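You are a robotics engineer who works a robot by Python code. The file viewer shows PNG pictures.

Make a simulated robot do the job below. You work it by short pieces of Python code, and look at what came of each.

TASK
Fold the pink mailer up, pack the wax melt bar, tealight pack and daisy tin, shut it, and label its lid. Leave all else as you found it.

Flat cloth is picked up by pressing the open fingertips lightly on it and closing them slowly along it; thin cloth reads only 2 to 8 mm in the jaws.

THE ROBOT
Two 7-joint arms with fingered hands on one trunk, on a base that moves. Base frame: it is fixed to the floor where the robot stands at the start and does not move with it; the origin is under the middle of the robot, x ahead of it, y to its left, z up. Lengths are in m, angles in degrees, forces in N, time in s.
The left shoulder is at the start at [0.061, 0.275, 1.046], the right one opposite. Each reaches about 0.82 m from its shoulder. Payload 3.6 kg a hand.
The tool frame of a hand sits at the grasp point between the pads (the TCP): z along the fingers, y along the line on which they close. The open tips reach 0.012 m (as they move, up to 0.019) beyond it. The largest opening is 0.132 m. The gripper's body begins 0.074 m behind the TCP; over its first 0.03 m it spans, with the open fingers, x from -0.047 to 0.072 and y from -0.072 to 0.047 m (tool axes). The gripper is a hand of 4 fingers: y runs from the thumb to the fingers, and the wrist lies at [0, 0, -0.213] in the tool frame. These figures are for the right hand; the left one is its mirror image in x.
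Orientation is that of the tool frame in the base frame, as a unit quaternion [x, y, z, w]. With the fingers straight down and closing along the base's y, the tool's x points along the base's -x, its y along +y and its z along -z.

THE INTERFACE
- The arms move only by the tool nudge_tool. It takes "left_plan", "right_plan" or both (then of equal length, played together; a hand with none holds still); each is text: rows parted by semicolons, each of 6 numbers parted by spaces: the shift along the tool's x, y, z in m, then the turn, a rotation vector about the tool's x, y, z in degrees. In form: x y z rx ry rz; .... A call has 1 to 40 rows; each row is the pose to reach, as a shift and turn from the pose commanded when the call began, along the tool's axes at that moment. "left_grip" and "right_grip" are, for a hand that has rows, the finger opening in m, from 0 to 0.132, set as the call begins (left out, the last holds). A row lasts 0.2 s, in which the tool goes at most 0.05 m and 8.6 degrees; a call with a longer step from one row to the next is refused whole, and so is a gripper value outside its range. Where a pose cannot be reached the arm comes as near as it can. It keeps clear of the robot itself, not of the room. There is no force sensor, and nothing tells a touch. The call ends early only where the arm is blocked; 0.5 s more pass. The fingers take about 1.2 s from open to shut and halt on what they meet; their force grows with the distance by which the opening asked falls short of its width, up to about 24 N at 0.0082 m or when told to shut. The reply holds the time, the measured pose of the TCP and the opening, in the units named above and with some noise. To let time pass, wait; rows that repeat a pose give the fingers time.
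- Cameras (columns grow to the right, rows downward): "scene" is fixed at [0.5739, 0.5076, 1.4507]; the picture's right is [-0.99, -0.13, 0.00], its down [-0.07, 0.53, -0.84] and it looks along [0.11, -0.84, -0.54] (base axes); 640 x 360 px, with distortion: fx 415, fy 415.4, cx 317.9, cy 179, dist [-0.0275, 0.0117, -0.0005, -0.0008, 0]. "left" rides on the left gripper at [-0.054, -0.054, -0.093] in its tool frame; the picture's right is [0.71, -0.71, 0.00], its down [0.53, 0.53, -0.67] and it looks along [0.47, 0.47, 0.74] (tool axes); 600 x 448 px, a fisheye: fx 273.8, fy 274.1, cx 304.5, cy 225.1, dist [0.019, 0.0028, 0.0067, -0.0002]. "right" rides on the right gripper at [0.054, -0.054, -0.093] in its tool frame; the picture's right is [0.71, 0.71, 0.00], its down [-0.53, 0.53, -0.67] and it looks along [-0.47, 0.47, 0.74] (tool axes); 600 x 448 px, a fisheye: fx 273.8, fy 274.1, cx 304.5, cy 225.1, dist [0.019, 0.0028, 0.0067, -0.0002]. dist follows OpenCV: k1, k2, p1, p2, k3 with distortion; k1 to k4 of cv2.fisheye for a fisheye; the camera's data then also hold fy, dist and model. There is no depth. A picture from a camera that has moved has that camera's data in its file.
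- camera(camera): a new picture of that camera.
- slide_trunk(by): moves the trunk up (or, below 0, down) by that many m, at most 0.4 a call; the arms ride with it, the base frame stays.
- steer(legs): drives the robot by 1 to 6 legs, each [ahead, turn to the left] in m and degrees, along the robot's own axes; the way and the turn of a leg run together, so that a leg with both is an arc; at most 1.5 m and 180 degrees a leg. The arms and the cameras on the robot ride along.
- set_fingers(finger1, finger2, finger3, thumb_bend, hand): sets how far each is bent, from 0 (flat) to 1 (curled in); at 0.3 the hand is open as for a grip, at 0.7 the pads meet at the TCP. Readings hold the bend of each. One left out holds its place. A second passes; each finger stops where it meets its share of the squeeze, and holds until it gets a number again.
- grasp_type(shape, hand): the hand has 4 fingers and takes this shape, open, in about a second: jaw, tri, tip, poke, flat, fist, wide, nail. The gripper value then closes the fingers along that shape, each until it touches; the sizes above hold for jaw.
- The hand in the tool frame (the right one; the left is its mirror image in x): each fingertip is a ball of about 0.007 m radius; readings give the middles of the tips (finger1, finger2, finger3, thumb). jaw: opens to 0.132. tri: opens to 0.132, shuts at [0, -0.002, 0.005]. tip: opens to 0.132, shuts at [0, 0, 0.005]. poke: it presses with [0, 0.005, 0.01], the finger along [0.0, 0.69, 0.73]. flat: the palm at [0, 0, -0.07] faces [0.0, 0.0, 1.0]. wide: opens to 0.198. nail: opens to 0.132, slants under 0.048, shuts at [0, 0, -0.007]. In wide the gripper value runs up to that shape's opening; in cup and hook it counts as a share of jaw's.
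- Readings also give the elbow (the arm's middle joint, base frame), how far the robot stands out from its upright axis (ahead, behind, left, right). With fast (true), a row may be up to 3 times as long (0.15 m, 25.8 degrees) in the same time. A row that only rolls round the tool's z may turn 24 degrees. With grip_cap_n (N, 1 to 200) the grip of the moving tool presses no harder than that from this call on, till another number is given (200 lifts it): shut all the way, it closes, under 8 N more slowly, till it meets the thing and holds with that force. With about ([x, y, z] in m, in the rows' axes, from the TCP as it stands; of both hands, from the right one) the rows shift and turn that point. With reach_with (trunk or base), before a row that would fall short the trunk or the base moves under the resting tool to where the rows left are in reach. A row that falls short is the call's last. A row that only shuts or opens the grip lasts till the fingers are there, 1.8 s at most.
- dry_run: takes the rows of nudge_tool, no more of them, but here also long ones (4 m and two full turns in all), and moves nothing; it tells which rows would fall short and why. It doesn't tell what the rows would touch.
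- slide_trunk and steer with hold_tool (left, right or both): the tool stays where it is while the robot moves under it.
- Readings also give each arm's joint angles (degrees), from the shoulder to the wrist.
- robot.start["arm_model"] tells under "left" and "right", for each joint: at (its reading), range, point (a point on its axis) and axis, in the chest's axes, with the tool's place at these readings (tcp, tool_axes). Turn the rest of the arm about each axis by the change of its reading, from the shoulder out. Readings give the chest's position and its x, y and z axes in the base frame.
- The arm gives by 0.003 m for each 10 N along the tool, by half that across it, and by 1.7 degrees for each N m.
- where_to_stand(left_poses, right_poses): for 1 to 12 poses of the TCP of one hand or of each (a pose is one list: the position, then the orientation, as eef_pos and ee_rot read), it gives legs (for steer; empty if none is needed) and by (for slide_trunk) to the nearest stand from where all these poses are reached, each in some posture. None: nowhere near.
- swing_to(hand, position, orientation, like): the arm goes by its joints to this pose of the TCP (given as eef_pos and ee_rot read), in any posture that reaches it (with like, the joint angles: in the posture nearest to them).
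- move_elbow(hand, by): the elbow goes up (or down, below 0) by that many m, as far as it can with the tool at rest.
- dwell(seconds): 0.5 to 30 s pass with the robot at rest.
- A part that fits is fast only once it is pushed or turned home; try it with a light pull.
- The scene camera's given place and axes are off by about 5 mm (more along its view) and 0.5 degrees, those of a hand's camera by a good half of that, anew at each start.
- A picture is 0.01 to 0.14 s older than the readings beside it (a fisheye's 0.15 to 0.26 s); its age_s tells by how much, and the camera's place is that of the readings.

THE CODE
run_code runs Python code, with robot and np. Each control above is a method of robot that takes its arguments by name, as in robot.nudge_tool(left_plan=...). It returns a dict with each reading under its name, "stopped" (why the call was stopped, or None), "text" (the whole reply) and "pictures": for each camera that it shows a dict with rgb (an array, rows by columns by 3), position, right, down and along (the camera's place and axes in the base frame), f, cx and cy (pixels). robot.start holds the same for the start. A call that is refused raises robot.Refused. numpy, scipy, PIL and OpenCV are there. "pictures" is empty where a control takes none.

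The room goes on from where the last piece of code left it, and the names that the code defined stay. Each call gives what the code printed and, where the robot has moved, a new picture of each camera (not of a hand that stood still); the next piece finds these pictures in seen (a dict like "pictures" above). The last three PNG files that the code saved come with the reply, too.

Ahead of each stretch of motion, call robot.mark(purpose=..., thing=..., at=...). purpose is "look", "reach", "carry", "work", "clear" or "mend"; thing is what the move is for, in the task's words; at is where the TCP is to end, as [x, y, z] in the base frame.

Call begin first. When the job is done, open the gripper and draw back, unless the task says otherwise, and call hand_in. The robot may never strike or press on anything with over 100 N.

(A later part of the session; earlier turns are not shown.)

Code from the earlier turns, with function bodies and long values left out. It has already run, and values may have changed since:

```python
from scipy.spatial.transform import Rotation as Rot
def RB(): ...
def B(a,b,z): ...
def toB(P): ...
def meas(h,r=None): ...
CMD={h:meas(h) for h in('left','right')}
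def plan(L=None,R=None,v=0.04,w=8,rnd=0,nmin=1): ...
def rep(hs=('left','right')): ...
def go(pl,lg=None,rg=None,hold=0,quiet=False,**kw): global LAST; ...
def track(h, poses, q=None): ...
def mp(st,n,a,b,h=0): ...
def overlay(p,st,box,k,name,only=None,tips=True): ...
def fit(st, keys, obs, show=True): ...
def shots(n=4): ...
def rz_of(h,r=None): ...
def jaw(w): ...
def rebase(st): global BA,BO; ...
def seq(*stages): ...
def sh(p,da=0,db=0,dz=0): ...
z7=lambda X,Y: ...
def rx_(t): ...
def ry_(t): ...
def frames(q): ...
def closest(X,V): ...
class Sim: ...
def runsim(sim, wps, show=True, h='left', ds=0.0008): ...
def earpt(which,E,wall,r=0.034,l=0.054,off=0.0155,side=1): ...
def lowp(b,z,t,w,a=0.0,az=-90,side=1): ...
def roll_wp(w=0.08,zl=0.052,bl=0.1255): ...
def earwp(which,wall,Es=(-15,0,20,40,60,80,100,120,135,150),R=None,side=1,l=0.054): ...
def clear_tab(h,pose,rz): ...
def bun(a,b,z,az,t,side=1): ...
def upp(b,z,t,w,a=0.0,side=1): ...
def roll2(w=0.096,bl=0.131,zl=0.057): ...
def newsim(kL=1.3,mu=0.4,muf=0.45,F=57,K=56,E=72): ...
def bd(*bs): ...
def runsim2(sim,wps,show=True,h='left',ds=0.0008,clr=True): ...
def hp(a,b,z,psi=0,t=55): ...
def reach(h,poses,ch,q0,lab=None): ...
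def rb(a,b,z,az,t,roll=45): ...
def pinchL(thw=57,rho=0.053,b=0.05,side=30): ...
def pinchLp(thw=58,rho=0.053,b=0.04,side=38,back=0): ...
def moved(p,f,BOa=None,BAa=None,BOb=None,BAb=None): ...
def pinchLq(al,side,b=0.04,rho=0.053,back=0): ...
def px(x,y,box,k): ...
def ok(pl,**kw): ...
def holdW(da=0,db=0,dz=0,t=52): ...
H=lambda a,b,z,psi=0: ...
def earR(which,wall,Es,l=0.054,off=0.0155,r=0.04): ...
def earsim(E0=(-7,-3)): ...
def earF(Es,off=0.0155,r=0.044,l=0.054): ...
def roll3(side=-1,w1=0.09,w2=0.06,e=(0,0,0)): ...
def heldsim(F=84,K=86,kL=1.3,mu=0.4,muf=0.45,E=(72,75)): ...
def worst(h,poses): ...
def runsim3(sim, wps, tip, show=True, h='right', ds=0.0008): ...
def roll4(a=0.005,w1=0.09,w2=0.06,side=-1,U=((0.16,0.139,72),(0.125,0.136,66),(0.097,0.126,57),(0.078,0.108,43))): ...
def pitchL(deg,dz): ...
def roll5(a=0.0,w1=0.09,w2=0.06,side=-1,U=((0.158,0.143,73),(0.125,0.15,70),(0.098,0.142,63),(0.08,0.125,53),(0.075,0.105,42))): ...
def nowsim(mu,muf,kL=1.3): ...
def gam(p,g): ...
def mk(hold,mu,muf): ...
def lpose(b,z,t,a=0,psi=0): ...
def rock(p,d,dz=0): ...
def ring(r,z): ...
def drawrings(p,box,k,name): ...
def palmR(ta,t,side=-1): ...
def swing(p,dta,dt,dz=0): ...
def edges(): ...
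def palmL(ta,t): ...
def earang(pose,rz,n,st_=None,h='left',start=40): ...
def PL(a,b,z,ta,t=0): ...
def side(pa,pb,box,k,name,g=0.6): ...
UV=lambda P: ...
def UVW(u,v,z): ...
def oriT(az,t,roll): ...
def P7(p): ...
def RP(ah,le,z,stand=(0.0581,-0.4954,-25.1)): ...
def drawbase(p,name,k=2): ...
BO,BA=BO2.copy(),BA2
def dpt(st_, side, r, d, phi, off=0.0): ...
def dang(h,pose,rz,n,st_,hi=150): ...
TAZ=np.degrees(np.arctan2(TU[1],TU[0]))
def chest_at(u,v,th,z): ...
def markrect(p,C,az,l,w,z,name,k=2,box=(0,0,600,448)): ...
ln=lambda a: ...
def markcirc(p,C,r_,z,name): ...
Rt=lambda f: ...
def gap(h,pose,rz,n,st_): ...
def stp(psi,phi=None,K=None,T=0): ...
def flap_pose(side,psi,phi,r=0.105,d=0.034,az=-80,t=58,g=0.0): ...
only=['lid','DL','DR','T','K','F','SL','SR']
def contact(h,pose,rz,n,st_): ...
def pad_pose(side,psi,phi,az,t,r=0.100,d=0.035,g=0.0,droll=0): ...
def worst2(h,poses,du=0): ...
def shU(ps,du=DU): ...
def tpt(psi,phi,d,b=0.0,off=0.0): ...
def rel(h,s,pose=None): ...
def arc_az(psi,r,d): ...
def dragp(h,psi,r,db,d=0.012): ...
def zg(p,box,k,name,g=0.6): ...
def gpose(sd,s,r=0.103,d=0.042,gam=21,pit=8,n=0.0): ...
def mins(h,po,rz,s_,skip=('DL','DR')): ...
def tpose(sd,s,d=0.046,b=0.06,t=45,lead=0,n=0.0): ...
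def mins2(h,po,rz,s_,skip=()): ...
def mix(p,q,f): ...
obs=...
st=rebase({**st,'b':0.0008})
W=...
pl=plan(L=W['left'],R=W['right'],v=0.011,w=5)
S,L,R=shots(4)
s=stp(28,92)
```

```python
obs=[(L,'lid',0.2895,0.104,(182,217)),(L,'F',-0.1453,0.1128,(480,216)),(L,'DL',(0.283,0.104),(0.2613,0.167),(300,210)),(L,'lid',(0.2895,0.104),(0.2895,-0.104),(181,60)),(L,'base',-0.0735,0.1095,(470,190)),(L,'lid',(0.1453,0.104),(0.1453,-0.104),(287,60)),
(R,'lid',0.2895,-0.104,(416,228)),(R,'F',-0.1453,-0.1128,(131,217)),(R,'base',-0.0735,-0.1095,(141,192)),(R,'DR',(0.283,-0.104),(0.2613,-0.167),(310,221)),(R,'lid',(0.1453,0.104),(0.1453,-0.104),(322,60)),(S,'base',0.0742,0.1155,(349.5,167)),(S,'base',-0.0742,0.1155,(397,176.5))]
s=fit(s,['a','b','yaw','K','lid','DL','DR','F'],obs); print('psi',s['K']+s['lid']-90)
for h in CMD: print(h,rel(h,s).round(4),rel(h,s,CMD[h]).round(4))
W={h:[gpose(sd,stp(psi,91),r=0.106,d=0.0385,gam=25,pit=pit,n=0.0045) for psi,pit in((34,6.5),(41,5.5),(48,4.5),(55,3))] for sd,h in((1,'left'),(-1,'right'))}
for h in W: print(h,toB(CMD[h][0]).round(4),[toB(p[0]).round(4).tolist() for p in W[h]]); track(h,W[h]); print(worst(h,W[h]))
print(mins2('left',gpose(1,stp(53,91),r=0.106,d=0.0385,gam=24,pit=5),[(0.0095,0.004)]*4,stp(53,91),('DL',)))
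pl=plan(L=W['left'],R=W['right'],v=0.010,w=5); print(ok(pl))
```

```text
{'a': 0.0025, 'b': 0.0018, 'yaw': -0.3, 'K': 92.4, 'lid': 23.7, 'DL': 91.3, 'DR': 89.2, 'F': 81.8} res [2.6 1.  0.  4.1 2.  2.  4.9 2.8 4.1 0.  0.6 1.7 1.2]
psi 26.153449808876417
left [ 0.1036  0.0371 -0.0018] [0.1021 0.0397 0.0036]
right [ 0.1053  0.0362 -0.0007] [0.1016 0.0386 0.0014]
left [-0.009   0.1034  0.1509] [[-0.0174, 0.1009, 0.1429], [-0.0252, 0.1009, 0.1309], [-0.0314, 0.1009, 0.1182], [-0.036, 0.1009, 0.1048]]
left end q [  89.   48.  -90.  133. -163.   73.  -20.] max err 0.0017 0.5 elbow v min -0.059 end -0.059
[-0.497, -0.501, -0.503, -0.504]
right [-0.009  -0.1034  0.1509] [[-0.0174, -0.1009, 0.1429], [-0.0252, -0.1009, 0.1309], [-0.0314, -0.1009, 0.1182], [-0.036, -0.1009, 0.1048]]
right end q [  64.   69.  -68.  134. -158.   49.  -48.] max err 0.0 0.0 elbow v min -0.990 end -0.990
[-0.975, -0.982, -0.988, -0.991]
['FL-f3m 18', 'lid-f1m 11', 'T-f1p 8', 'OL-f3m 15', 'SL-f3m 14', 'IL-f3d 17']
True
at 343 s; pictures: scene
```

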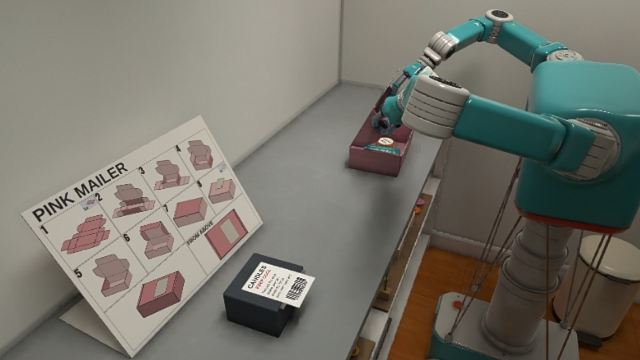

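```python
st=rebase({**st,'a':0.0005,'b':0.001}); st['K']=89
W={h:[gpose(sd,stp(psi,91),r=0.106,d=0.0385,gam=25,pit=pit,n=0.0035) for psi,pit in((35,6),(42,4.5),(50,2.5),(57,0.5))] for sd,h in((1,'left'),(-1,'right'))}
pl=plan(L=W['left'],R=W['right'],v=0.010,w=5)
assert ok(pl)
robot.mark(purpose='work',thing='pink mailer lid',at=pl['left'][-1][0].round(3).tolist())
go(pl)
S,L,R=shots(4); s=stp(55,90)
overlay(L,s,(100,0,600,400),2,'l.png',only=only); overlay(R,s,(0,0,500,400),2,'r.png',only=only); overlay(S,s,(330,40,450,200),6,'s.png',only=only)
```

```text
t 345.1 stopped None
left B [-0.0357  0.1057  0.1045] err mm [2.5 3.7 3.5] deg 1.8 w 0.0078 jaw bend [0.69, 0.69, 0.69, 0.67] q [  93.   49.  -93.  134. -162.   74.  -17.] elbow v -0.062 z 1.103
   tips tool [[-0.0093, 0.0, 0.004], [0.0003, 0.0087, 0.0034], [0.0091, -0.0002, 0.0046], [0.0004, -0.0094, 0.0046]]
   tips B [[-0.0313, 0.0982, 0.1097], [-0.0278, 0.1103, 0.1065], [-0.0335, 0.1094, 0.0953], [-0.0378, 0.0978, 0.0979]]
right B [-0.0387 -0.1045  0.1052] err mm [-0.5 -2.6  4.2] deg 1.2 w 0.0101 jaw bend [0.7, 0.7, 0.69, 0.67] q [  72.   71.  -75.  136. -159.   50.  -42.] elbow v -0.992 z 1.065
   tips tool [[0.0082, -0.0003, 0.0045], [0.0001, 0.0102, 0.002], [-0.0091, 0.0, 0.0044], [0.0003, -0.0089, 0.004]]
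   tips B [[-0.0342, -0.0973, 0.1092], [-0.0309, -0.1104, 0.1087], [-0.0366, -0.1085, 0.0961], [-0.041, -0.0968, 0.0996]]
at 345 s; pictures: scene, right, left, l.png, r.png, s.png
```

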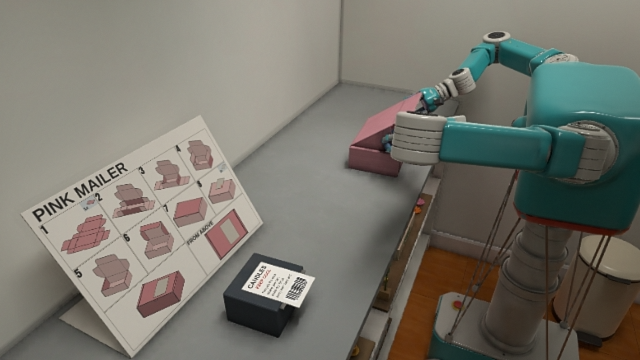

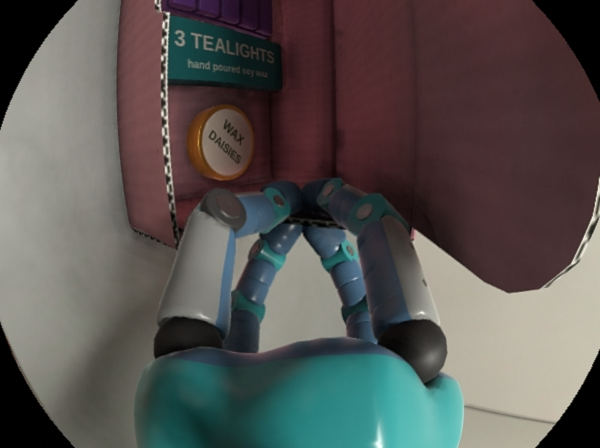

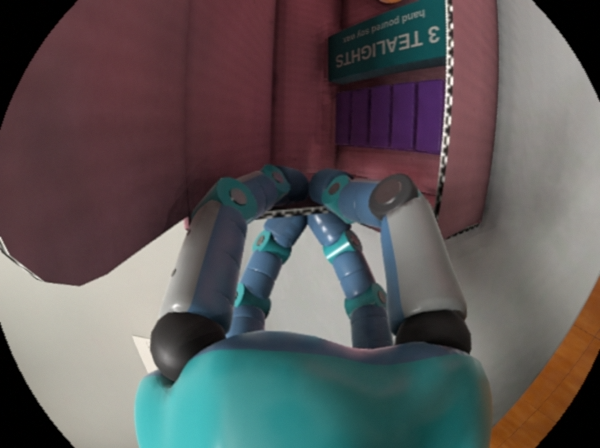

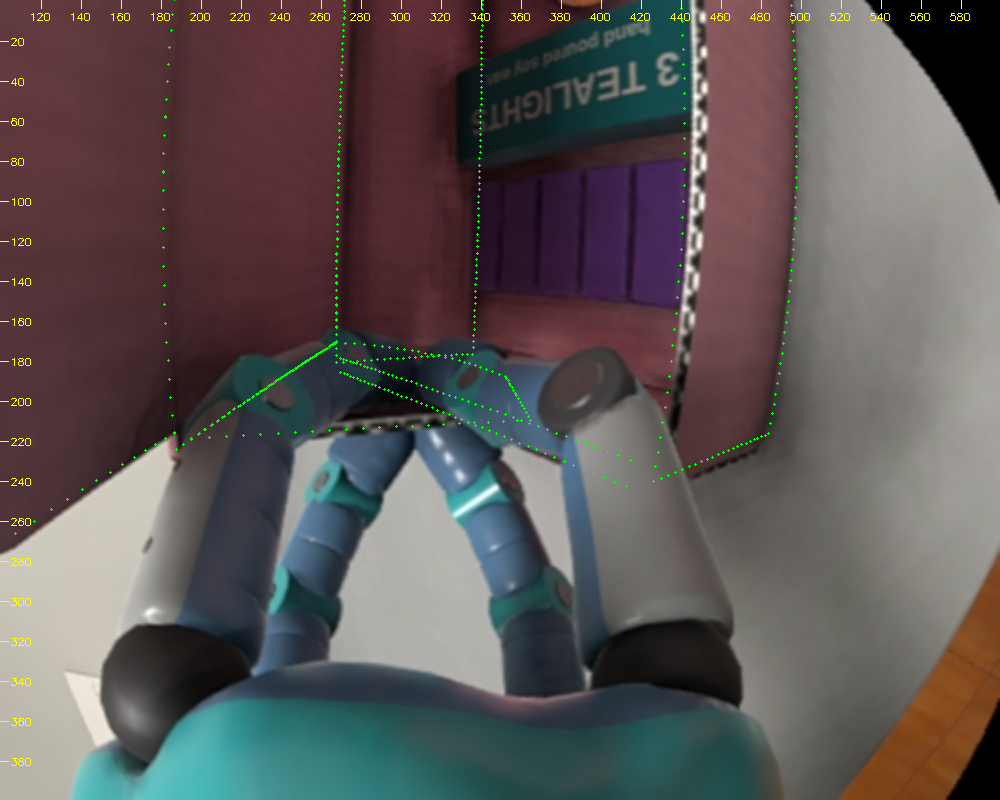

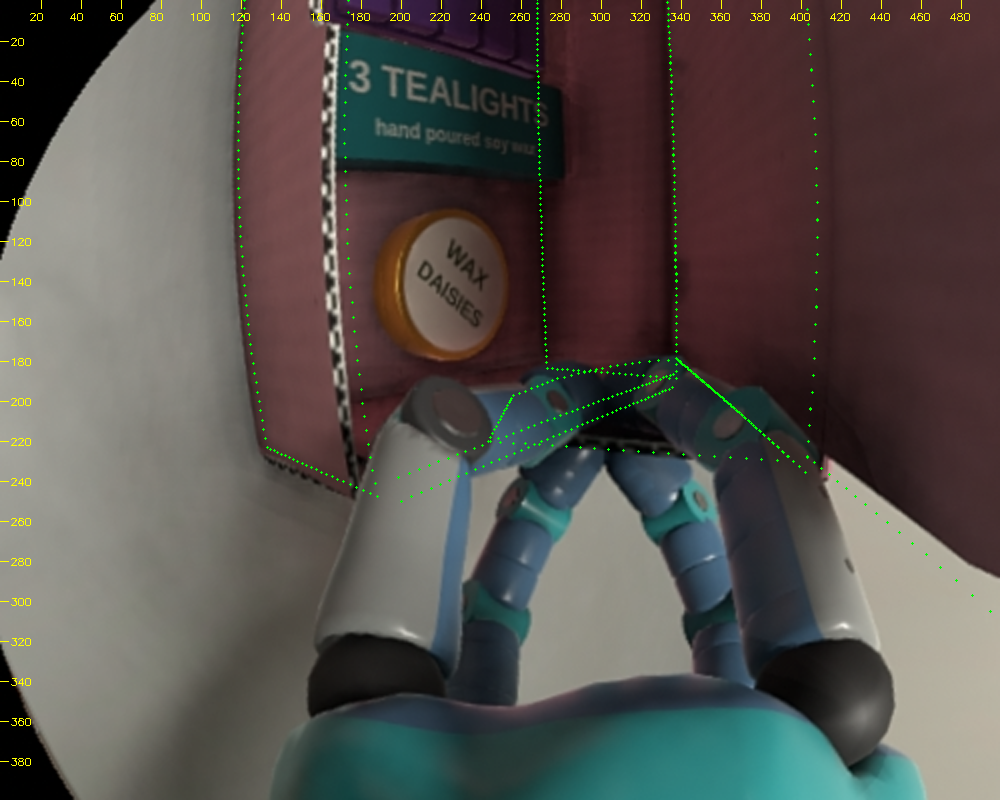

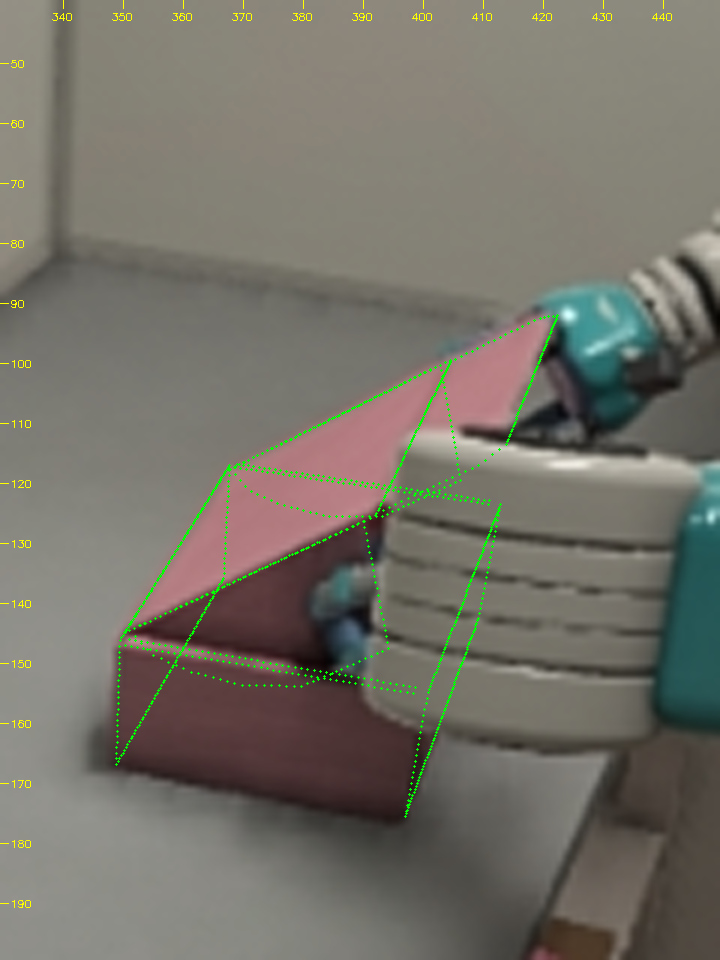

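```python
for h in CMD:
    P,Rm=meas(h); Pc,Rc=CMD[h]
    print(h,'tip err',((P-Pc)@RB()*1000).round(1),'wrist err',(((P-0.213*Rm[:,2])-(Pc-0.213*Rc[:,2]))@RB()*1000).round(1),'rot',np.degrees(Rot.from_matrix(Rm@Rc.T).as_rotvec()@RB()).round(2),'z_t',(RB().T@Rc[:,2]).round(2))
obs=[(L,'lid',0.2895,0.104,(187,225)),(L,'F',(-0.1453,0.1128),(-0.1453,-0.1128),(446,100)),(L,'F',(-0.1453,0.1128),(-0.1453,-0.1128),(440,200)),(L,'DL',(0.283,0.104),(0.2613,0.167),(300,213)),(L,'base',-0.0742,0.1155,(481,223)),(L,'lid',(0.1453,0.104),(0.1453,-0.104),(274,60)),
(R,'lid',0.2895,-0.104,(413,232)),(R,'F',(-0.1453,0.1128),(-0.1453,-0.1128),(164,100)),(R,'F',(-0.1453,0.1128),(-0.1453,-0.1128),(175,230)),(R,'base',-0.0742,-0.1155,(133,228)),(R,'DR',(0.283,-0.104),(0.2613,-0.167),(310,221)),(R,'lid',(0.1453,0.104),(0.1453,-0.104),(334,60)),(S,'base',0.0742,0.1155,(349.5,167)),(S,'base',-0.0742,0.1155,(397,176.5)),(S,'T',0.355,-0.088,(421.5,92.5))]
s=fit(stp(55,90),['a','b','yaw','K','lid','DL','DR','F'],obs); print('psi',s['K']+s['lid']-90)
for h in CMD: print(h,rel(h,s).round(4),mins2(h,meas(h),rz_of(h),s))
```

```text
left tip err [2.5 3.7 3.5] wrist err [-1.3 -1.3  1.7] rot [ 0.4  -0.85  1.48] z_t [ 0.77 -0.42 -0.48]
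right tip err [-0.5 -2.6  4.2] wrist err [-2.8  1.3  3.8] rot [-0.37 -0.33 -1.12] z_t [ 0.77  0.42 -0.48]
{'a': -0.0002, 'b': 0.0008, 'yaw': -0.4, 'K': 88.5, 'lid': 55.6, 'DL': 91.0, 'DR': 90.7, 'F': 84.4} res [5.2 2.5 0.9 0.  1.  4.5 5.4 0.2 1.6 2.3 0.  1.9 1.1 0.5 1.2]
psi 54.11353992405091
left [0.1048 0.04   0.0006] ['FL-f3d 13', 'lid-f1p 11', 'T-f1p 9', 'DL-f3d -4', 'OL-f3m 11', 'SL-f3m 10', 'IL-f3d 13']
right [ 0.1066  0.0404 -0.    ] ['FR-f3d 14', 'lid-f1p 13', 'T-f1p 10', 'DR-f3d -3', 'OR-f3m 12', 'SR-f3m 11', 'IR-f3d 14']
at 345 s; pictures: none, as the robot has not moved
```

```python
st=rebase({**st,'a':0.0,'b':0.0005,'yaw':-0.2}); st['K']=88.5; st['F']=85
sH=stp(54,87)
tp=lambda s_,**k:tpose(1,s_,**{**dict(d=0.044,b=0.088,t=88),**k})
pre=tp(sH,b=0.128)
g1=gpose(1,sH,r=0.142,d=0.043,gam=27,pit=2,n=0.001)
g2=(B(*mp(sH,'lid',0.1453+0.160,0.146,0.040)),mix(g1,pre,0.4)[1])
g3=(B(*mp(sH,'lid',0.1453+0.180,0.150,0.014)),mix(g1,pre,0.75)[1])
pl=seq(dict(L=[g1],v=0.018),dict(L=[g2,g3,pre],v=0.025,w=8,rnd=1))
for i,p in enumerate(pl['left']): print(i,toB(p[0]).round(3),mins2('left',p,jaw(0.024) if i<4 else jaw(0.04),sH))
o=track('left',pl['left']); print(ok(pl))
fork=[tp(stp(56,87,T=T_),lead=ld) for T_,ld in((0,0),(20,8),(40,10),(60,10),(80,10))]
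o=track('left',pl['left']+fork); print(ok({'left':pl['left']+fork}))
for T_ in(0,40,70,76,82): s_=stp(56,87,T=T_); print(T_,mins2('left',tp(s_,lead=8*(T_>0)),[(0.0095,0.004)]*4,s_,('T',)),mins2('left',tp(s_),jaw(0.016),s_,('T',)))
```

```text
0 [-0.048  0.103  0.109] ['F-thm 18', 'FL-f3d 11', 'lid-f1m 13', 'T-f1p 7', 'DL-f3d -3', 'OL-f3d 9', 'SL-f3d 9', 'IL-f3d 11']
1 [-0.058  0.105  0.117] ['FL-f3d 20', 'lid-f1m 16', 'T-f1p 6', 'DL-f2d 0', 'OL-f3d 18', 'SL-f3d 17', 'IL-f3d 19']
2 [-0.068  0.108  0.124] ['T-f1p 6', 'DL-f2d 4']
3 [-0.071  0.12   0.128] ['T-f1p 10', 'DL-f2d 15']
4 [-0.073  0.132  0.131] ['T-f1m 13']
5 [-0.076  0.141  0.136] []
6 [-0.077  0.147  0.145] []
7 [-0.077  0.149  0.156] []
8 [-0.078  0.148  0.167] []
9 [-0.077  0.141  0.176] []
10 [-0.076  0.133  0.184] []
left end q [  89.   73. -100.  117. -136.  -34.  -59.] max err 0.0 0.0 elbow v min -0.056 end 0.041
True
left end q [  68.   62.  -83.  110. -148.  -29. -150.] max err 0.0 0.0 elbow v min -0.056 end 0.023
True
0 [] []
40 ['DL-f3m 13'] ['DL-f3m 10']
70 ['F-thp 13', 'FL-thp 14', 'DL-f3m 0', 'OL-thp 11', 'SL-thp 12', 'IL-thm 17'] ['F-thm 11', 'FL-thm 12', 'DL-f3m -5', 'OL-thp 11', 'SL-thp 13', 'IL-thm 16']
76 ['F-thm 12', 'FL-thp 11', 'lid-f3m 19', 'DL-f3m -3', 'OL-thp 7', 'SL-thp 7', 'IL-thm 12'] ['F-thm 7', 'FL-thm 8', 'lid-f3m 20', 'DL-f3m -7', 'OL-thm 5', 'SL-thm 6', 'IL-thm 9']
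82 ['F-thm 13', 'FL-thm 9', 'lid-f3m 18', 'DL-f3m -5', 'OL-thp 5', 'SL-thm 5', 'IL-thm 9'] ['F-thm 7', 'FL-thm 5', 'lid-f3m 18', 'DL-f3m -7', 'OL-thm 2', 'SL-thm 1', 'IL-thm 5']
at 345 s; pictures: scene
```

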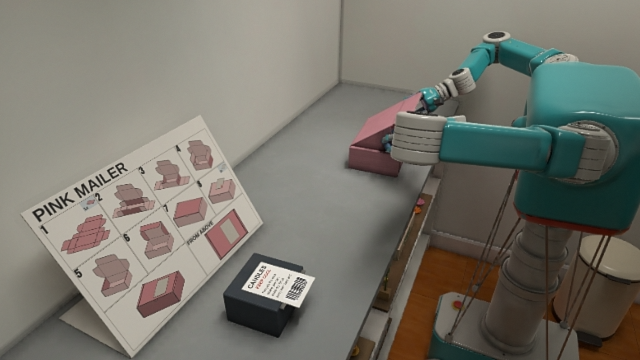

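```python
for b_,d_,t_ in((0.092,0.046,88),(0.092,0.046,82),(0.094,0.046,88)):
    for T_ in(70,76,82): s_=stp(54,87,T=T_); print(b_,d_,t_,T_,mins2('left',tp(s_,b=b_,d=d_,t=t_,lead=8),[(0.0095,0.004)]*4,s_,('T','FL','IL','lid')))
pre=tp(sH,b=0.126,d=0.046,t=85)
g1=gpose(1,sH,r=0.142,d=0.043,gam=27,pit=2,n=-0.001)
g2=(B(*mp(sH,'lid',0.1453+0.160,0.143,0.040)),mix(g1,pre,0.4)[1]); g3=(B(*mp(sH,'lid',0.1453+0.181,0.146,0.014)),mix(g1,pre,0.75)[1])
p1=plan(L=[g1],v=0.014); p1['left']=[mix(CMD['left'],meas('left'),0.6)]*2+p1['left']; p1['right']=[CMD['right']]*len(p1['left'])
assert ok(p1)
robot.mark(purpose='clear',thing='pink mailer left dust flap',at=g1[0].round(3).tolist())
go({h:p[:2] for h,p in p1.items()},lg=0.024,rg=0.0,grip_cap_n=11)
S,L,R=shots(3)
overlay(L,sH,(100,0,600,400),2,'l.png',only=only); overlay(R,sH,(0,0,500,400),2,'r.png',only=only); overlay(S,sH,(330,60,450,200),6,'s.png',only=only)
```

```text
0.092 0.046 88 70 ['F-thp 19', 'DL-f3m 3', 'OL-thp 17', 'SL-thp 18']
0.092 0.046 88 76 ['F-thm 17', 'DL-f3m 0', 'OL-thp 13', 'SL-thp 13']
0.092 0.046 88 82 ['F-thm 17', 'DL-f3m -3', 'OL-thp 11', 'SL-thm 10']
0.092 0.046 82 70 ['F-thp 15', 'DL-f3m 5', 'OL-thp 14', 'SL-thp 16']
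0.092 0.046 82 76 ['F-thp 12', 'DL-f3m 1', 'OL-thp 9', 'SL-thp 10']
0.092 0.046 82 82 ['F-thm 13', 'DL-f3m -2', 'OL-thp 6', 'SL-thp 6']
0.094 0.046 88 70 ['DL-f3m 4', 'OL-thp 18', 'SL-thp 19']
0.094 0.046 88 76 ['F-thm 18', 'DL-f3m 1', 'OL-thp 14', 'SL-thm 14']
0.094 0.046 88 82 ['F-thm 17', 'DL-f3m -2', 'OL-thm 12', 'SL-thm 11']
t 346.0 stopped None
left B [-0.0368  0.1057  0.1031] err mm [0.2 2.1 0. ] deg 0.2 w 0.0229 jaw bend [0.64, 0.64, 0.64, 0.63] q [  93.   49.  -93.  134. -162.   74.  -17.] elbow v -0.063 z 1.102
   tips tool [[-0.016, 0.0, 0.0047], [-0.0005, 0.0172, 0.0039], [0.0176, -0.0002, 0.0047], [-0.0003, -0.0182, 0.0054]]
   tips B [[-0.0309, 0.0937, 0.1131], [-0.0233, 0.1152, 0.1091], [-0.0358, 0.1148, 0.0873], [-0.0437, 0.0912, 0.0928]]
right B [-0.0386 -0.1036  0.1046] err mm [-0.7 -1.1  3.6] deg 1.0 w 0.0091 jaw bend [0.69, 0.7, 0.69, 0.67] q [  72.   71.  -75.  136. -159.   50.  -42.] elbow v -0.990 z 1.062
   tips tool [[0.0082, -0.0003, 0.0045], [0.0001, 0.0102, 0.002], [-0.0091, 0.0, 0.0044], [0.0, -0.01, 0.0044]]
   tips B [[-0.0342, -0.0964, 0.1086], [-0.0308, -0.1095, 0.1082], [-0.0364, -0.1076, 0.0956], [-0.0413, -0.0953, 0.0982]]
at 346 s; pictures: scene, left, l.png, r.png, s.png
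```

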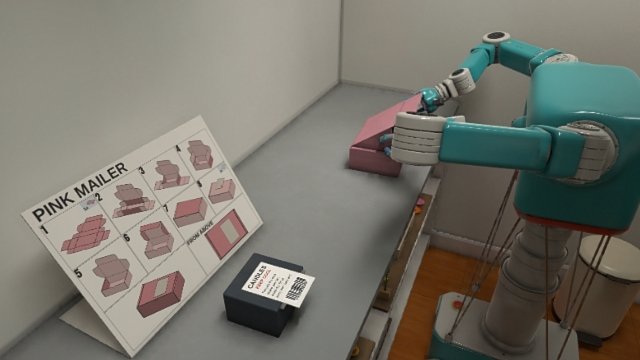

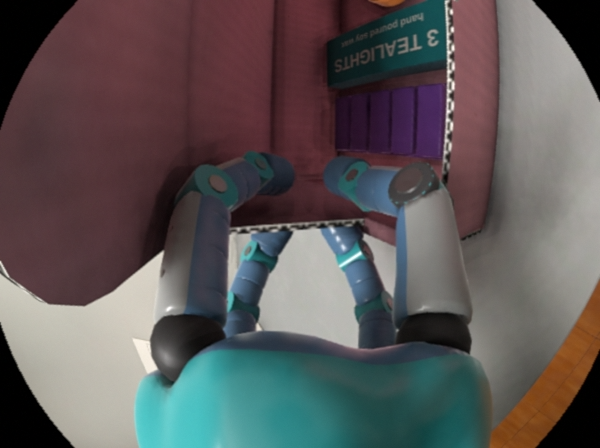

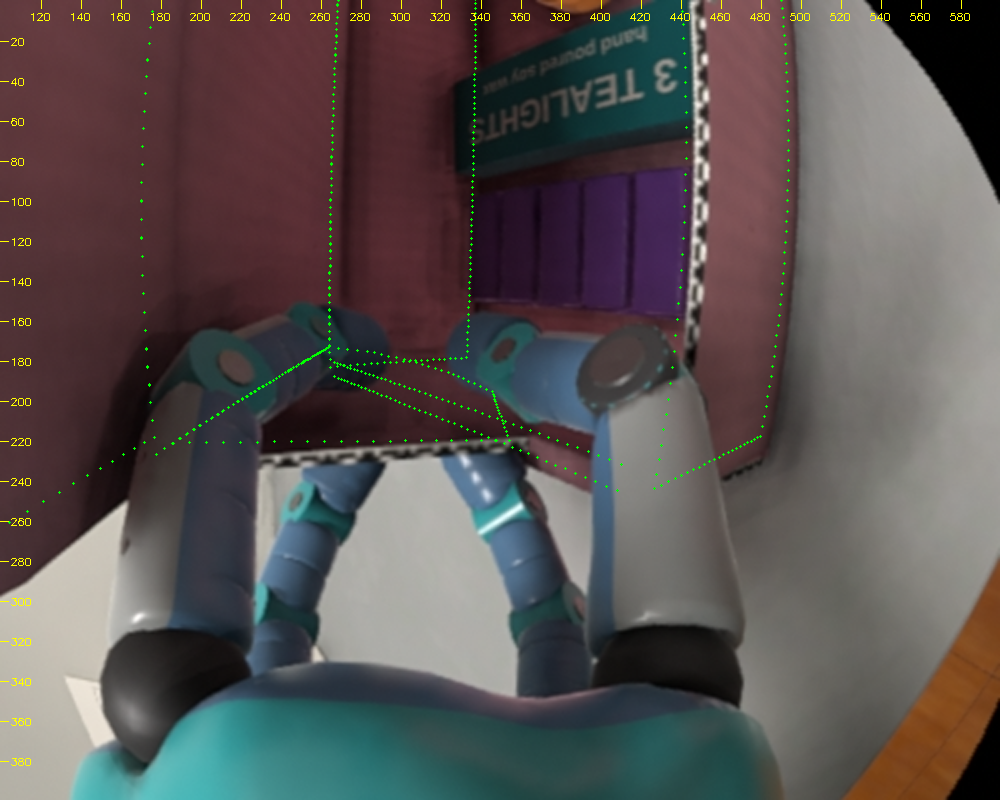

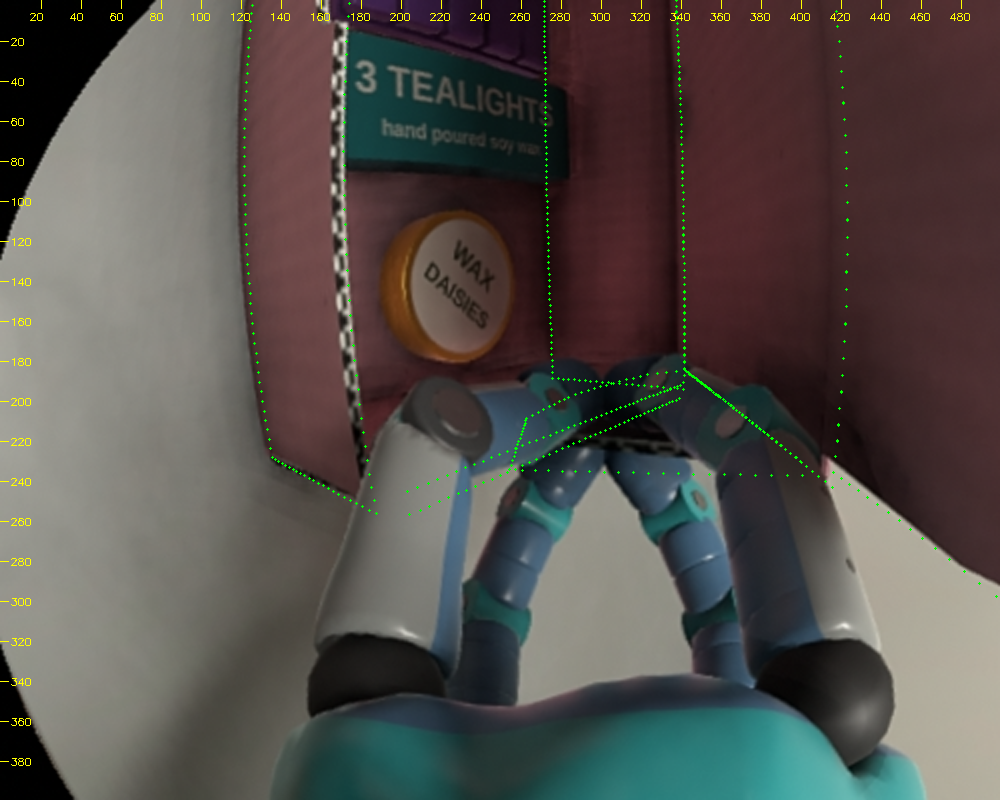

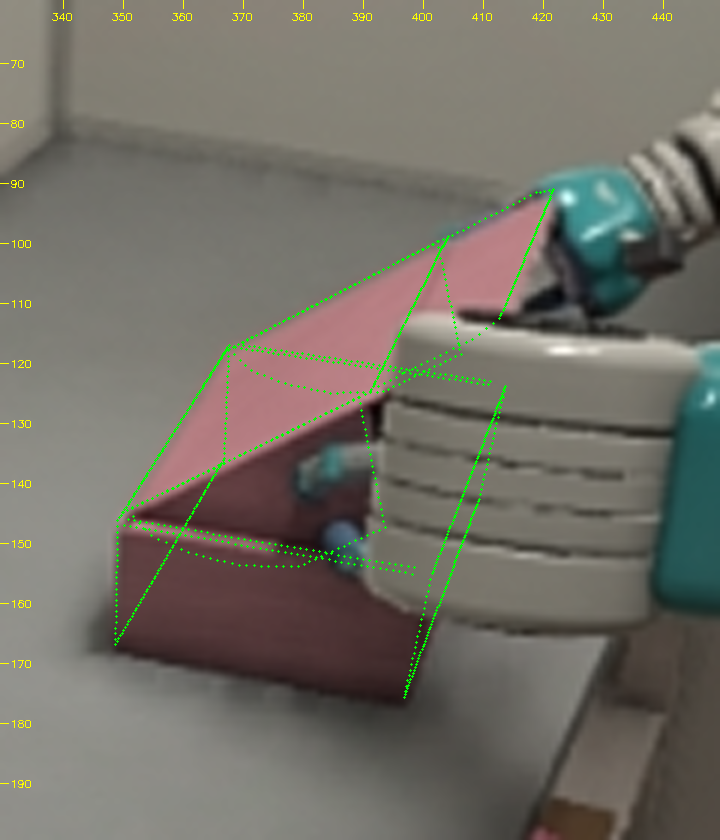

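```python
sH=stp(55,86)
pre=tp(sH,b=0.126,d=0.046,t=85)
g0=gpose(1,sH,r=0.118,d=0.040,gam=26,pit=2,n=-0.001); g1=gpose(1,sH,r=0.142,d=0.043,gam=27,pit=2,n=-0.002)
g2=(B(*mp(sH,'lid',0.1453+0.160,0.143,0.040)),mix(g1,pre,0.4)[1]); g3=(B(*mp(sH,'lid',0.1453+0.181,0.146,0.014)),mix(g1,pre,0.75)[1])
pl=seq(dict(L=[g0,g1],v=0.014),dict(L=[g2,g3,pre],v=0.025,w=8,rnd=1))
for i,p in enumerate(pl['left']): print(i,toB(p[0]).round(3),mins2('left',p,jaw(0.024) if i<5 else jaw(0.04),sH))
assert ok(pl)
robot.mark(purpose='reach',thing='pink mailer tuck flap',at=pre[0].round(3).tolist())
go({'left':pl['left'][:5]},quiet=True)
go({'left':pl['left'][5:]},lg=0.04,grip_cap_n=200)
S,L,R=shots(4)
overlay(L,sH,(0,0,600,448),2,'l.png',only=only); overlay(R,sH,(0,0,600,448),2,'r.png',only=only); overlay(S,sH,(330,60,450,200),6,'s.png',only=only)
```

```text
0 [-0.046  0.109  0.11 ] ['F-thm 19', 'FL-f3d 14', 'lid-f1m 9', 'T-f1p 3', 'DL-f3d 3', 'OL-f3d 12', 'SL-f3d 12', 'IL-f3d 15']
1 [-0.057  0.111  0.116] ['lid-f1m 14', 'T-f1p 4', 'DL-f2d 4', 'OL-f3d 19', 'SL-f3d 18']
2 [-0.068  0.111  0.122] ['T-f1p 5', 'DL-f2d 7']
3 [-0.071  0.121  0.125] ['T-f1p 10', 'DL-f2d 16']
4 [-0.074  0.131  0.128] ['T-f1m 19']
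5 [-0.077  0.139  0.133] []
6 [-0.078  0.143  0.142] []
7 [-0.079  0.145  0.154] []
8 [-0.08   0.144  0.165] []
9 [-0.08   0.138  0.174] []
10 [-0.08   0.131  0.182] []
t 349.8 stopped None
left B [-0.0805  0.1315  0.1826] err mm [-0.4  0.5  0.2] deg 0.4 w 0.0393 jaw bend [0.58, 0.58, 0.58, 0.58] q [  77.   74.  -84.  120. -147.  -24.  -51.] elbow v 0.059 z 1.087
   tips tool [[-0.0271, -0.0002, 0.0062], [-0.0002, 0.0262, 0.0058], [0.0262, -0.0004, 0.0054], [0.0005, -0.0269, 0.0054]]
   tips B [[-0.085, 0.1238, 0.2089], [-0.0544, 0.1272, 0.1872], [-0.076, 0.1276, 0.1565], [-0.1065, 0.1246, 0.1771]]
at 350 s; pictures: scene, left, l.png, r.png, s.png
```

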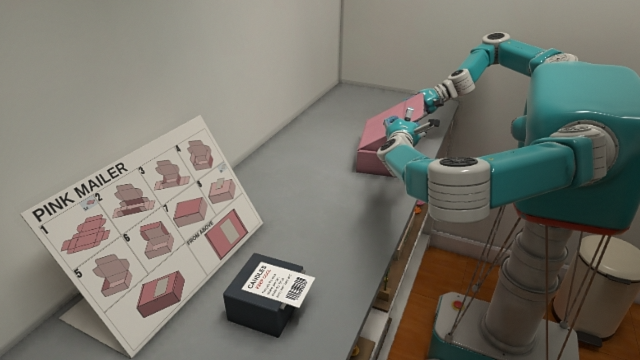

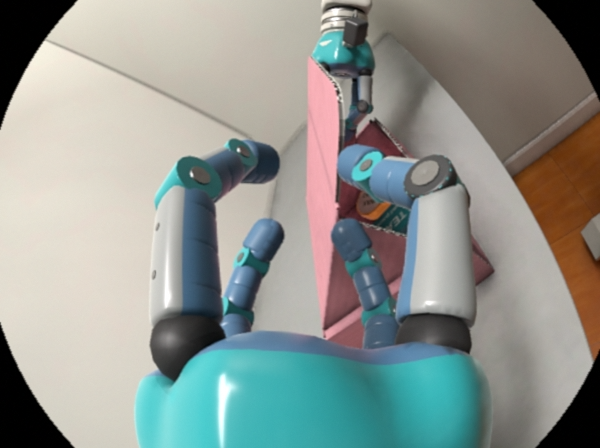

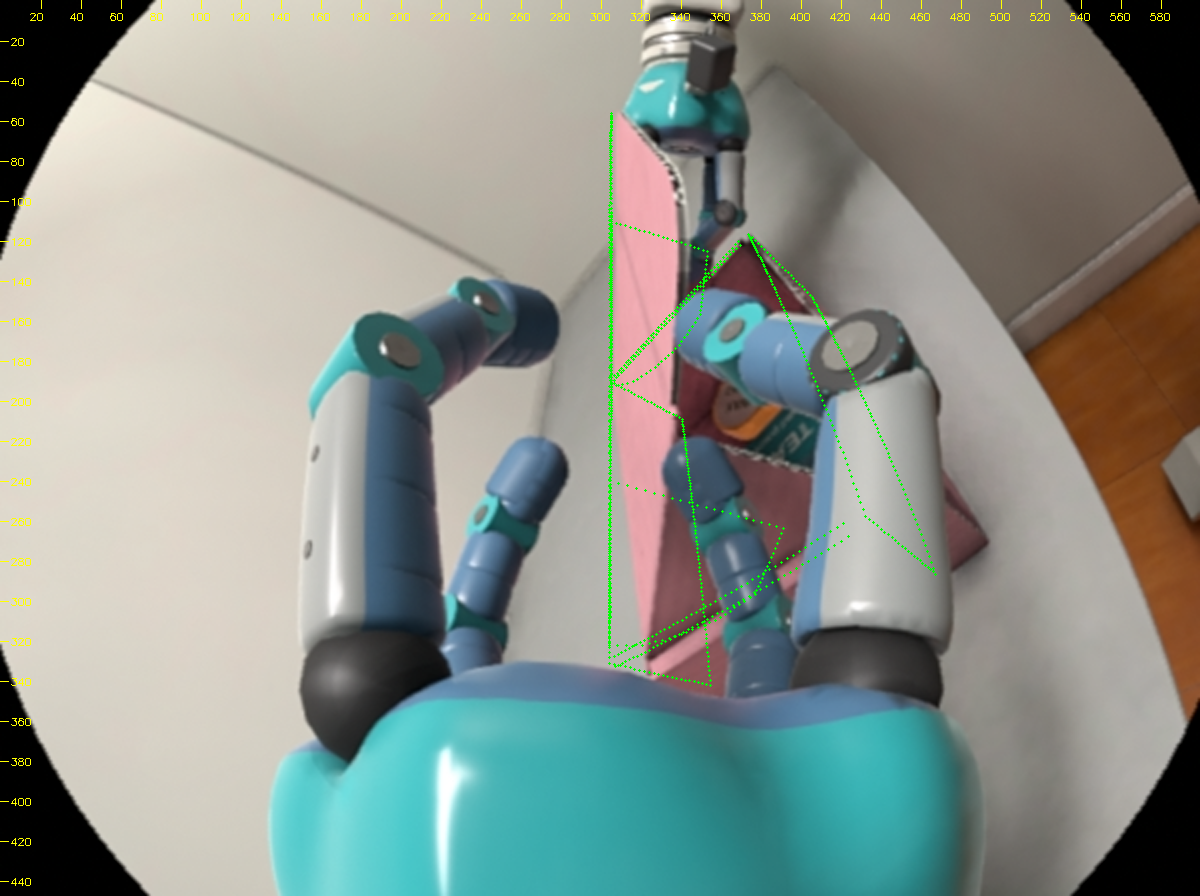

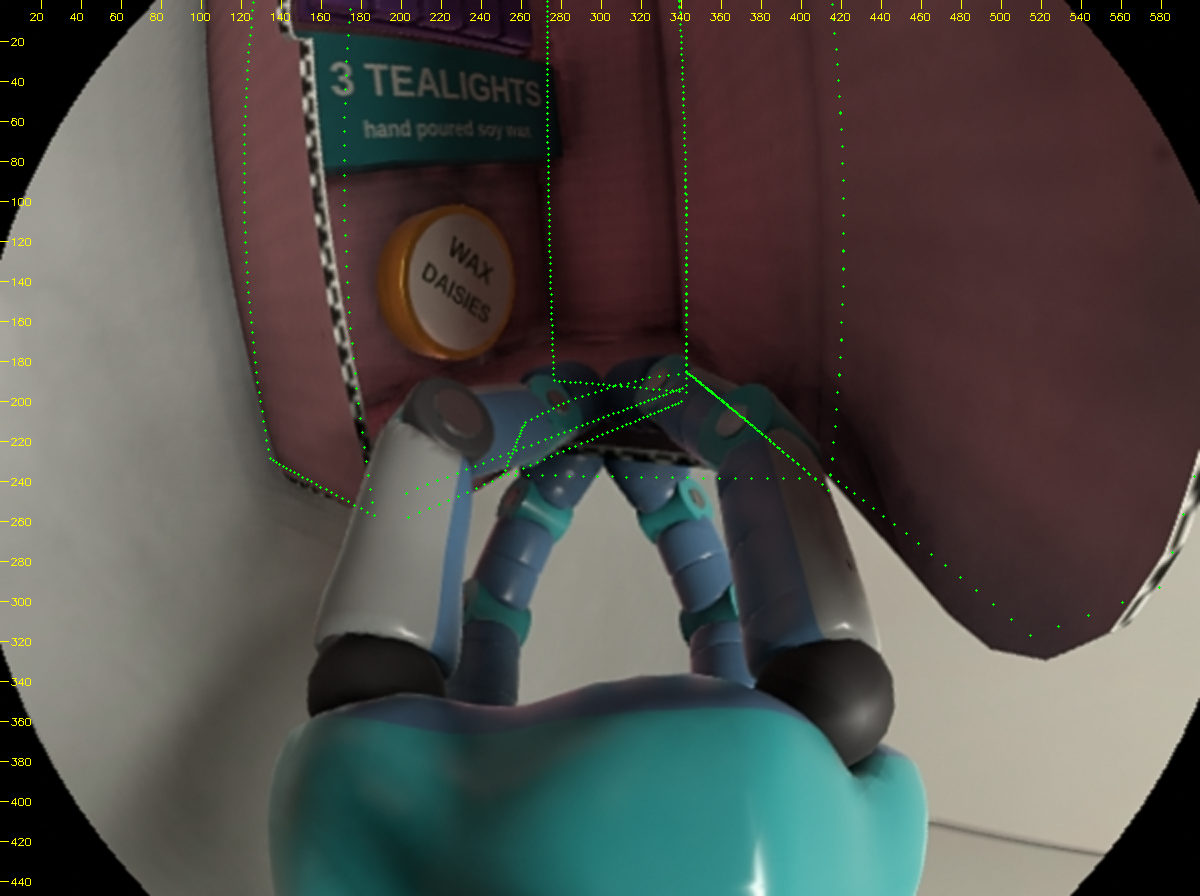

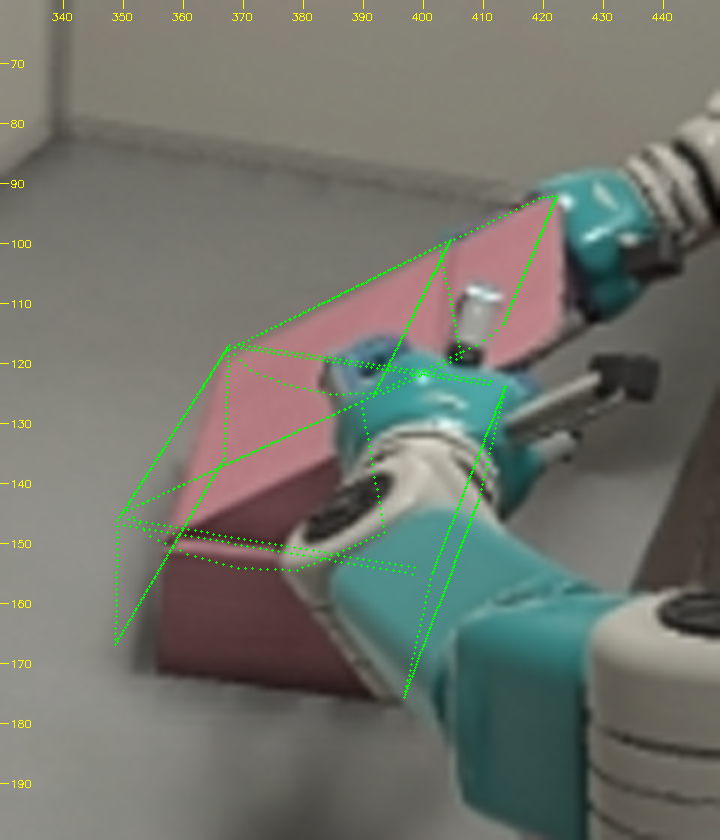

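```python
S,L,R=shots(4)
obs=[(L,'lid',0.2895,0.104,(338,205)),(L,'T',0.355,-0.088,(311,57)),(L,'T',(0.2895,0.101),(0.343,0.1),(340,125)),(L,'base',-0.0742,0.1155,(493,270)),(L,'F',-0.1453,-0.1128,(373,121)),(L,'lid',0.1453,0.104,(324,330)),
(R,'base',-0.0742,-0.1155,(144,239)),(R,'F',(-0.1453,0.1128),(-0.1453,-0.1128),(158,100)),(R,'F',(-0.1453,0.1128),(-0.1453,-0.1128),(180,220)),(R,'lid',0.2895,-0.104,(414,237)),(R,'lid',(0.1453,0.104),(0.1453,-0.104),(331,60)),
(S,'base',0.0742,0.1155,(355.5,171)),(S,'lid',0.1453,0.104,(357.5,148)),(S,'T',0.355,-0.088,(421.5,92.5))]
s=fit({**sH,'yaw':6,'a':-0.01},['a','b','z','yaw','lid','T','F'],obs); print('psi',s['K']+s['lid']-90)
print(mins2('left',meas('left'),rz_of('left'),s), rel('right',s))
overlay(L,s,(250,20,550,370),3,'l.png',only=only); overlay(S,s,(330,60,450,200),6,'s.png',only=only); rep()
```

```text
{'a': -0.0127, 'b': 0.0061, 'z': -0.0003, 'yaw': 8.8, 'lid': 56.2, 'T': 3.0, 'F': 84.8} res [4.3 3.  1.8 3.3 2.3 0.1 3.6 1.6 1.9 2.8 2.2 2.  1.8 0.8]
psi 54.71763846575203
['lid-f3d 17', 'DL-f3d 18'] [0.10944449 0.0406526  0.00511457]
t 349.8 stopped None
left B [-0.0805  0.1315  0.1826] err mm [-0.4  0.5  0.2] deg 0.4 w 0.0393 jaw bend [0.58, 0.58, 0.58, 0.58] q [  77.   74.  -84.  120. -147.  -24.  -51.] elbow v 0.059 z 1.087
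   tips tool [[-0.0271, -0.0002, 0.0062], [-0.0002, 0.0262, 0.0058], [0.0262, -0.0004, 0.0054], [0.0005, -0.0269, 0.0054]]
   tips B [[-0.085, 0.1238, 0.2089], [-0.0544, 0.1272, 0.1872], [-0.076, 0.1276, 0.1565], [-0.1065, 0.1246, 0.1771]]
right B [-0.0376 -0.1022  0.103 ] err mm [0.3 0.4 2. ] deg 0.4 w 0.009 jaw bend [0.69, 0.7, 0.69, 0.67] q [  71.   70.  -74.  135. -159.   49.  -43.] elbow v -0.986 z 1.061
   tips tool [[0.0082, -0.0003, 0.0045], [0.0, 0.0085, 0.003], [-0.0091, 0.0, 0.0044], [-0.0005, -0.0084, 0.0046]]
   tips B [[-0.0332, -0.0949, 0.107], [-0.03, -0.1065, 0.1052], [-0.0354, -0.1061, 0.0939], [-0.0393, -0.0951, 0.0968]]
at 350 s; pictures: l.png, s.png
```

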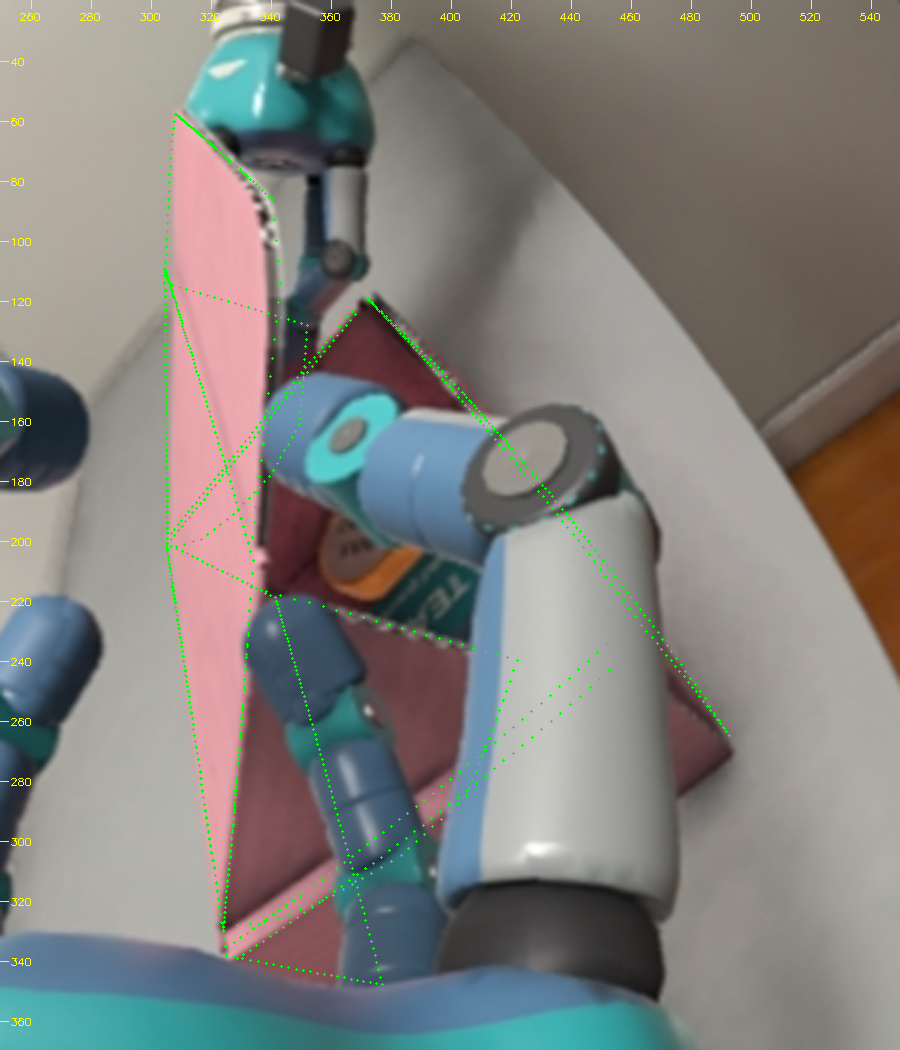

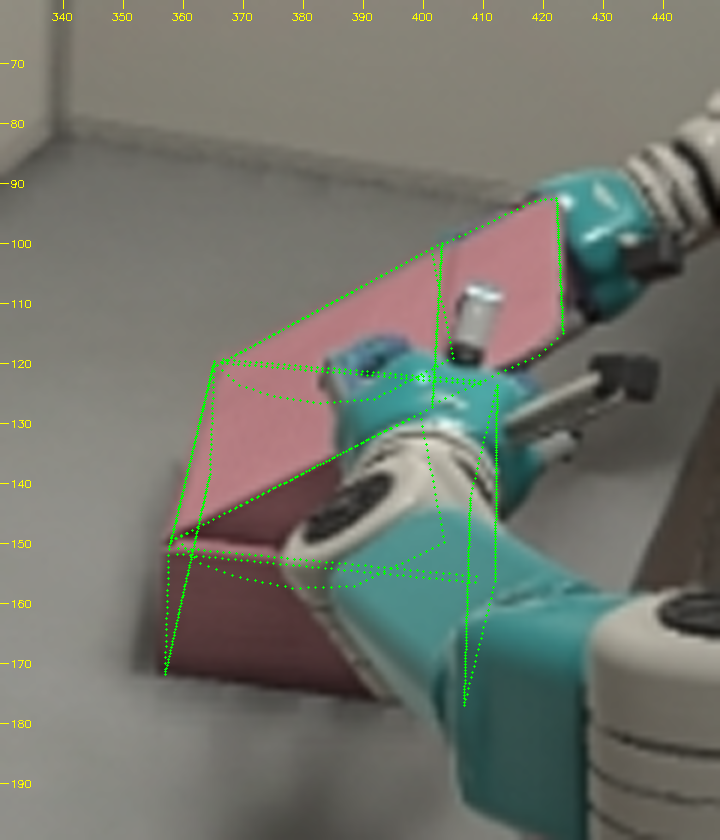

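```python
st=rebase({**s,'z':0.0005}); st['T']=1.5; st['DL']=st['DR']=86; print(UV(BO),np.degrees(BA)-TAZ)
g=tp(st,b=0.091,d=0.045,t=85)
pl=plan(L=[tp(st,b=0.120,d=0.045,t=85),g],v=0.016,w=5)
for i,p in enumerate(pl['left']): print(i,toB(p[0]).round(3),mins2('left',p,rz_of('left'),st))
assert ok(pl); track('left',pl['left']+[tp({**st,'T':T_},b=0.091,d=0.045,t=85,lead=8) for T_ in(20,40,60,78)])
robot.mark(purpose='reach',thing='pink mailer tuck flap',at=g[0].round(3).tolist())
go(pl)
S,L,R=shots(4)
overlay(L,st,(150,0,550,370),3,'l.png',only=only); overlay(S,st,(330,60,450,200),6,'s.png',only=only)
```

```text
[[ 0.6785 -0.5029  0.801 ]] 12.821607381847993
0 [-0.062  0.13   0.181] ['lid-f3d 19', 'T-f3d 18']
1 [-0.077  0.126  0.18 ] ['T-f1d 19']
2 [-0.079  0.112  0.18 ] ['T-f2d 10']
3 [-0.079  0.096  0.18 ] ['T-f2d 9']
left end q [  44.   58.  -59.  123. -152.   -7. -151.] max err 0.0 0.0 elbow v min 0.039 end 0.039
t 351.1 stopped None
left B [-0.0802  0.0975  0.1798] err mm [-0.8  1.5 -0.3] deg 0.4 w 0.0393 jaw bend [0.58, 0.58, 0.58, 0.58] q [  54.   64.  -56.  132. -137.    6.  -68.] elbow v 0.047 z 0.988
   tips tool [[-0.0271, -0.0002, 0.0062], [-0.0002, 0.0262, 0.0058], [0.0262, -0.0004, 0.0054], [0.0005, -0.0269, 0.0054]]
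   tips B [[-0.0851, 0.0897, 0.206], [-0.0542, 0.0935, 0.1848], [-0.0752, 0.0936, 0.1538], [-0.106, 0.0903, 0.1739]]
at 351 s; pictures: scene, left, l.png, s.png
```

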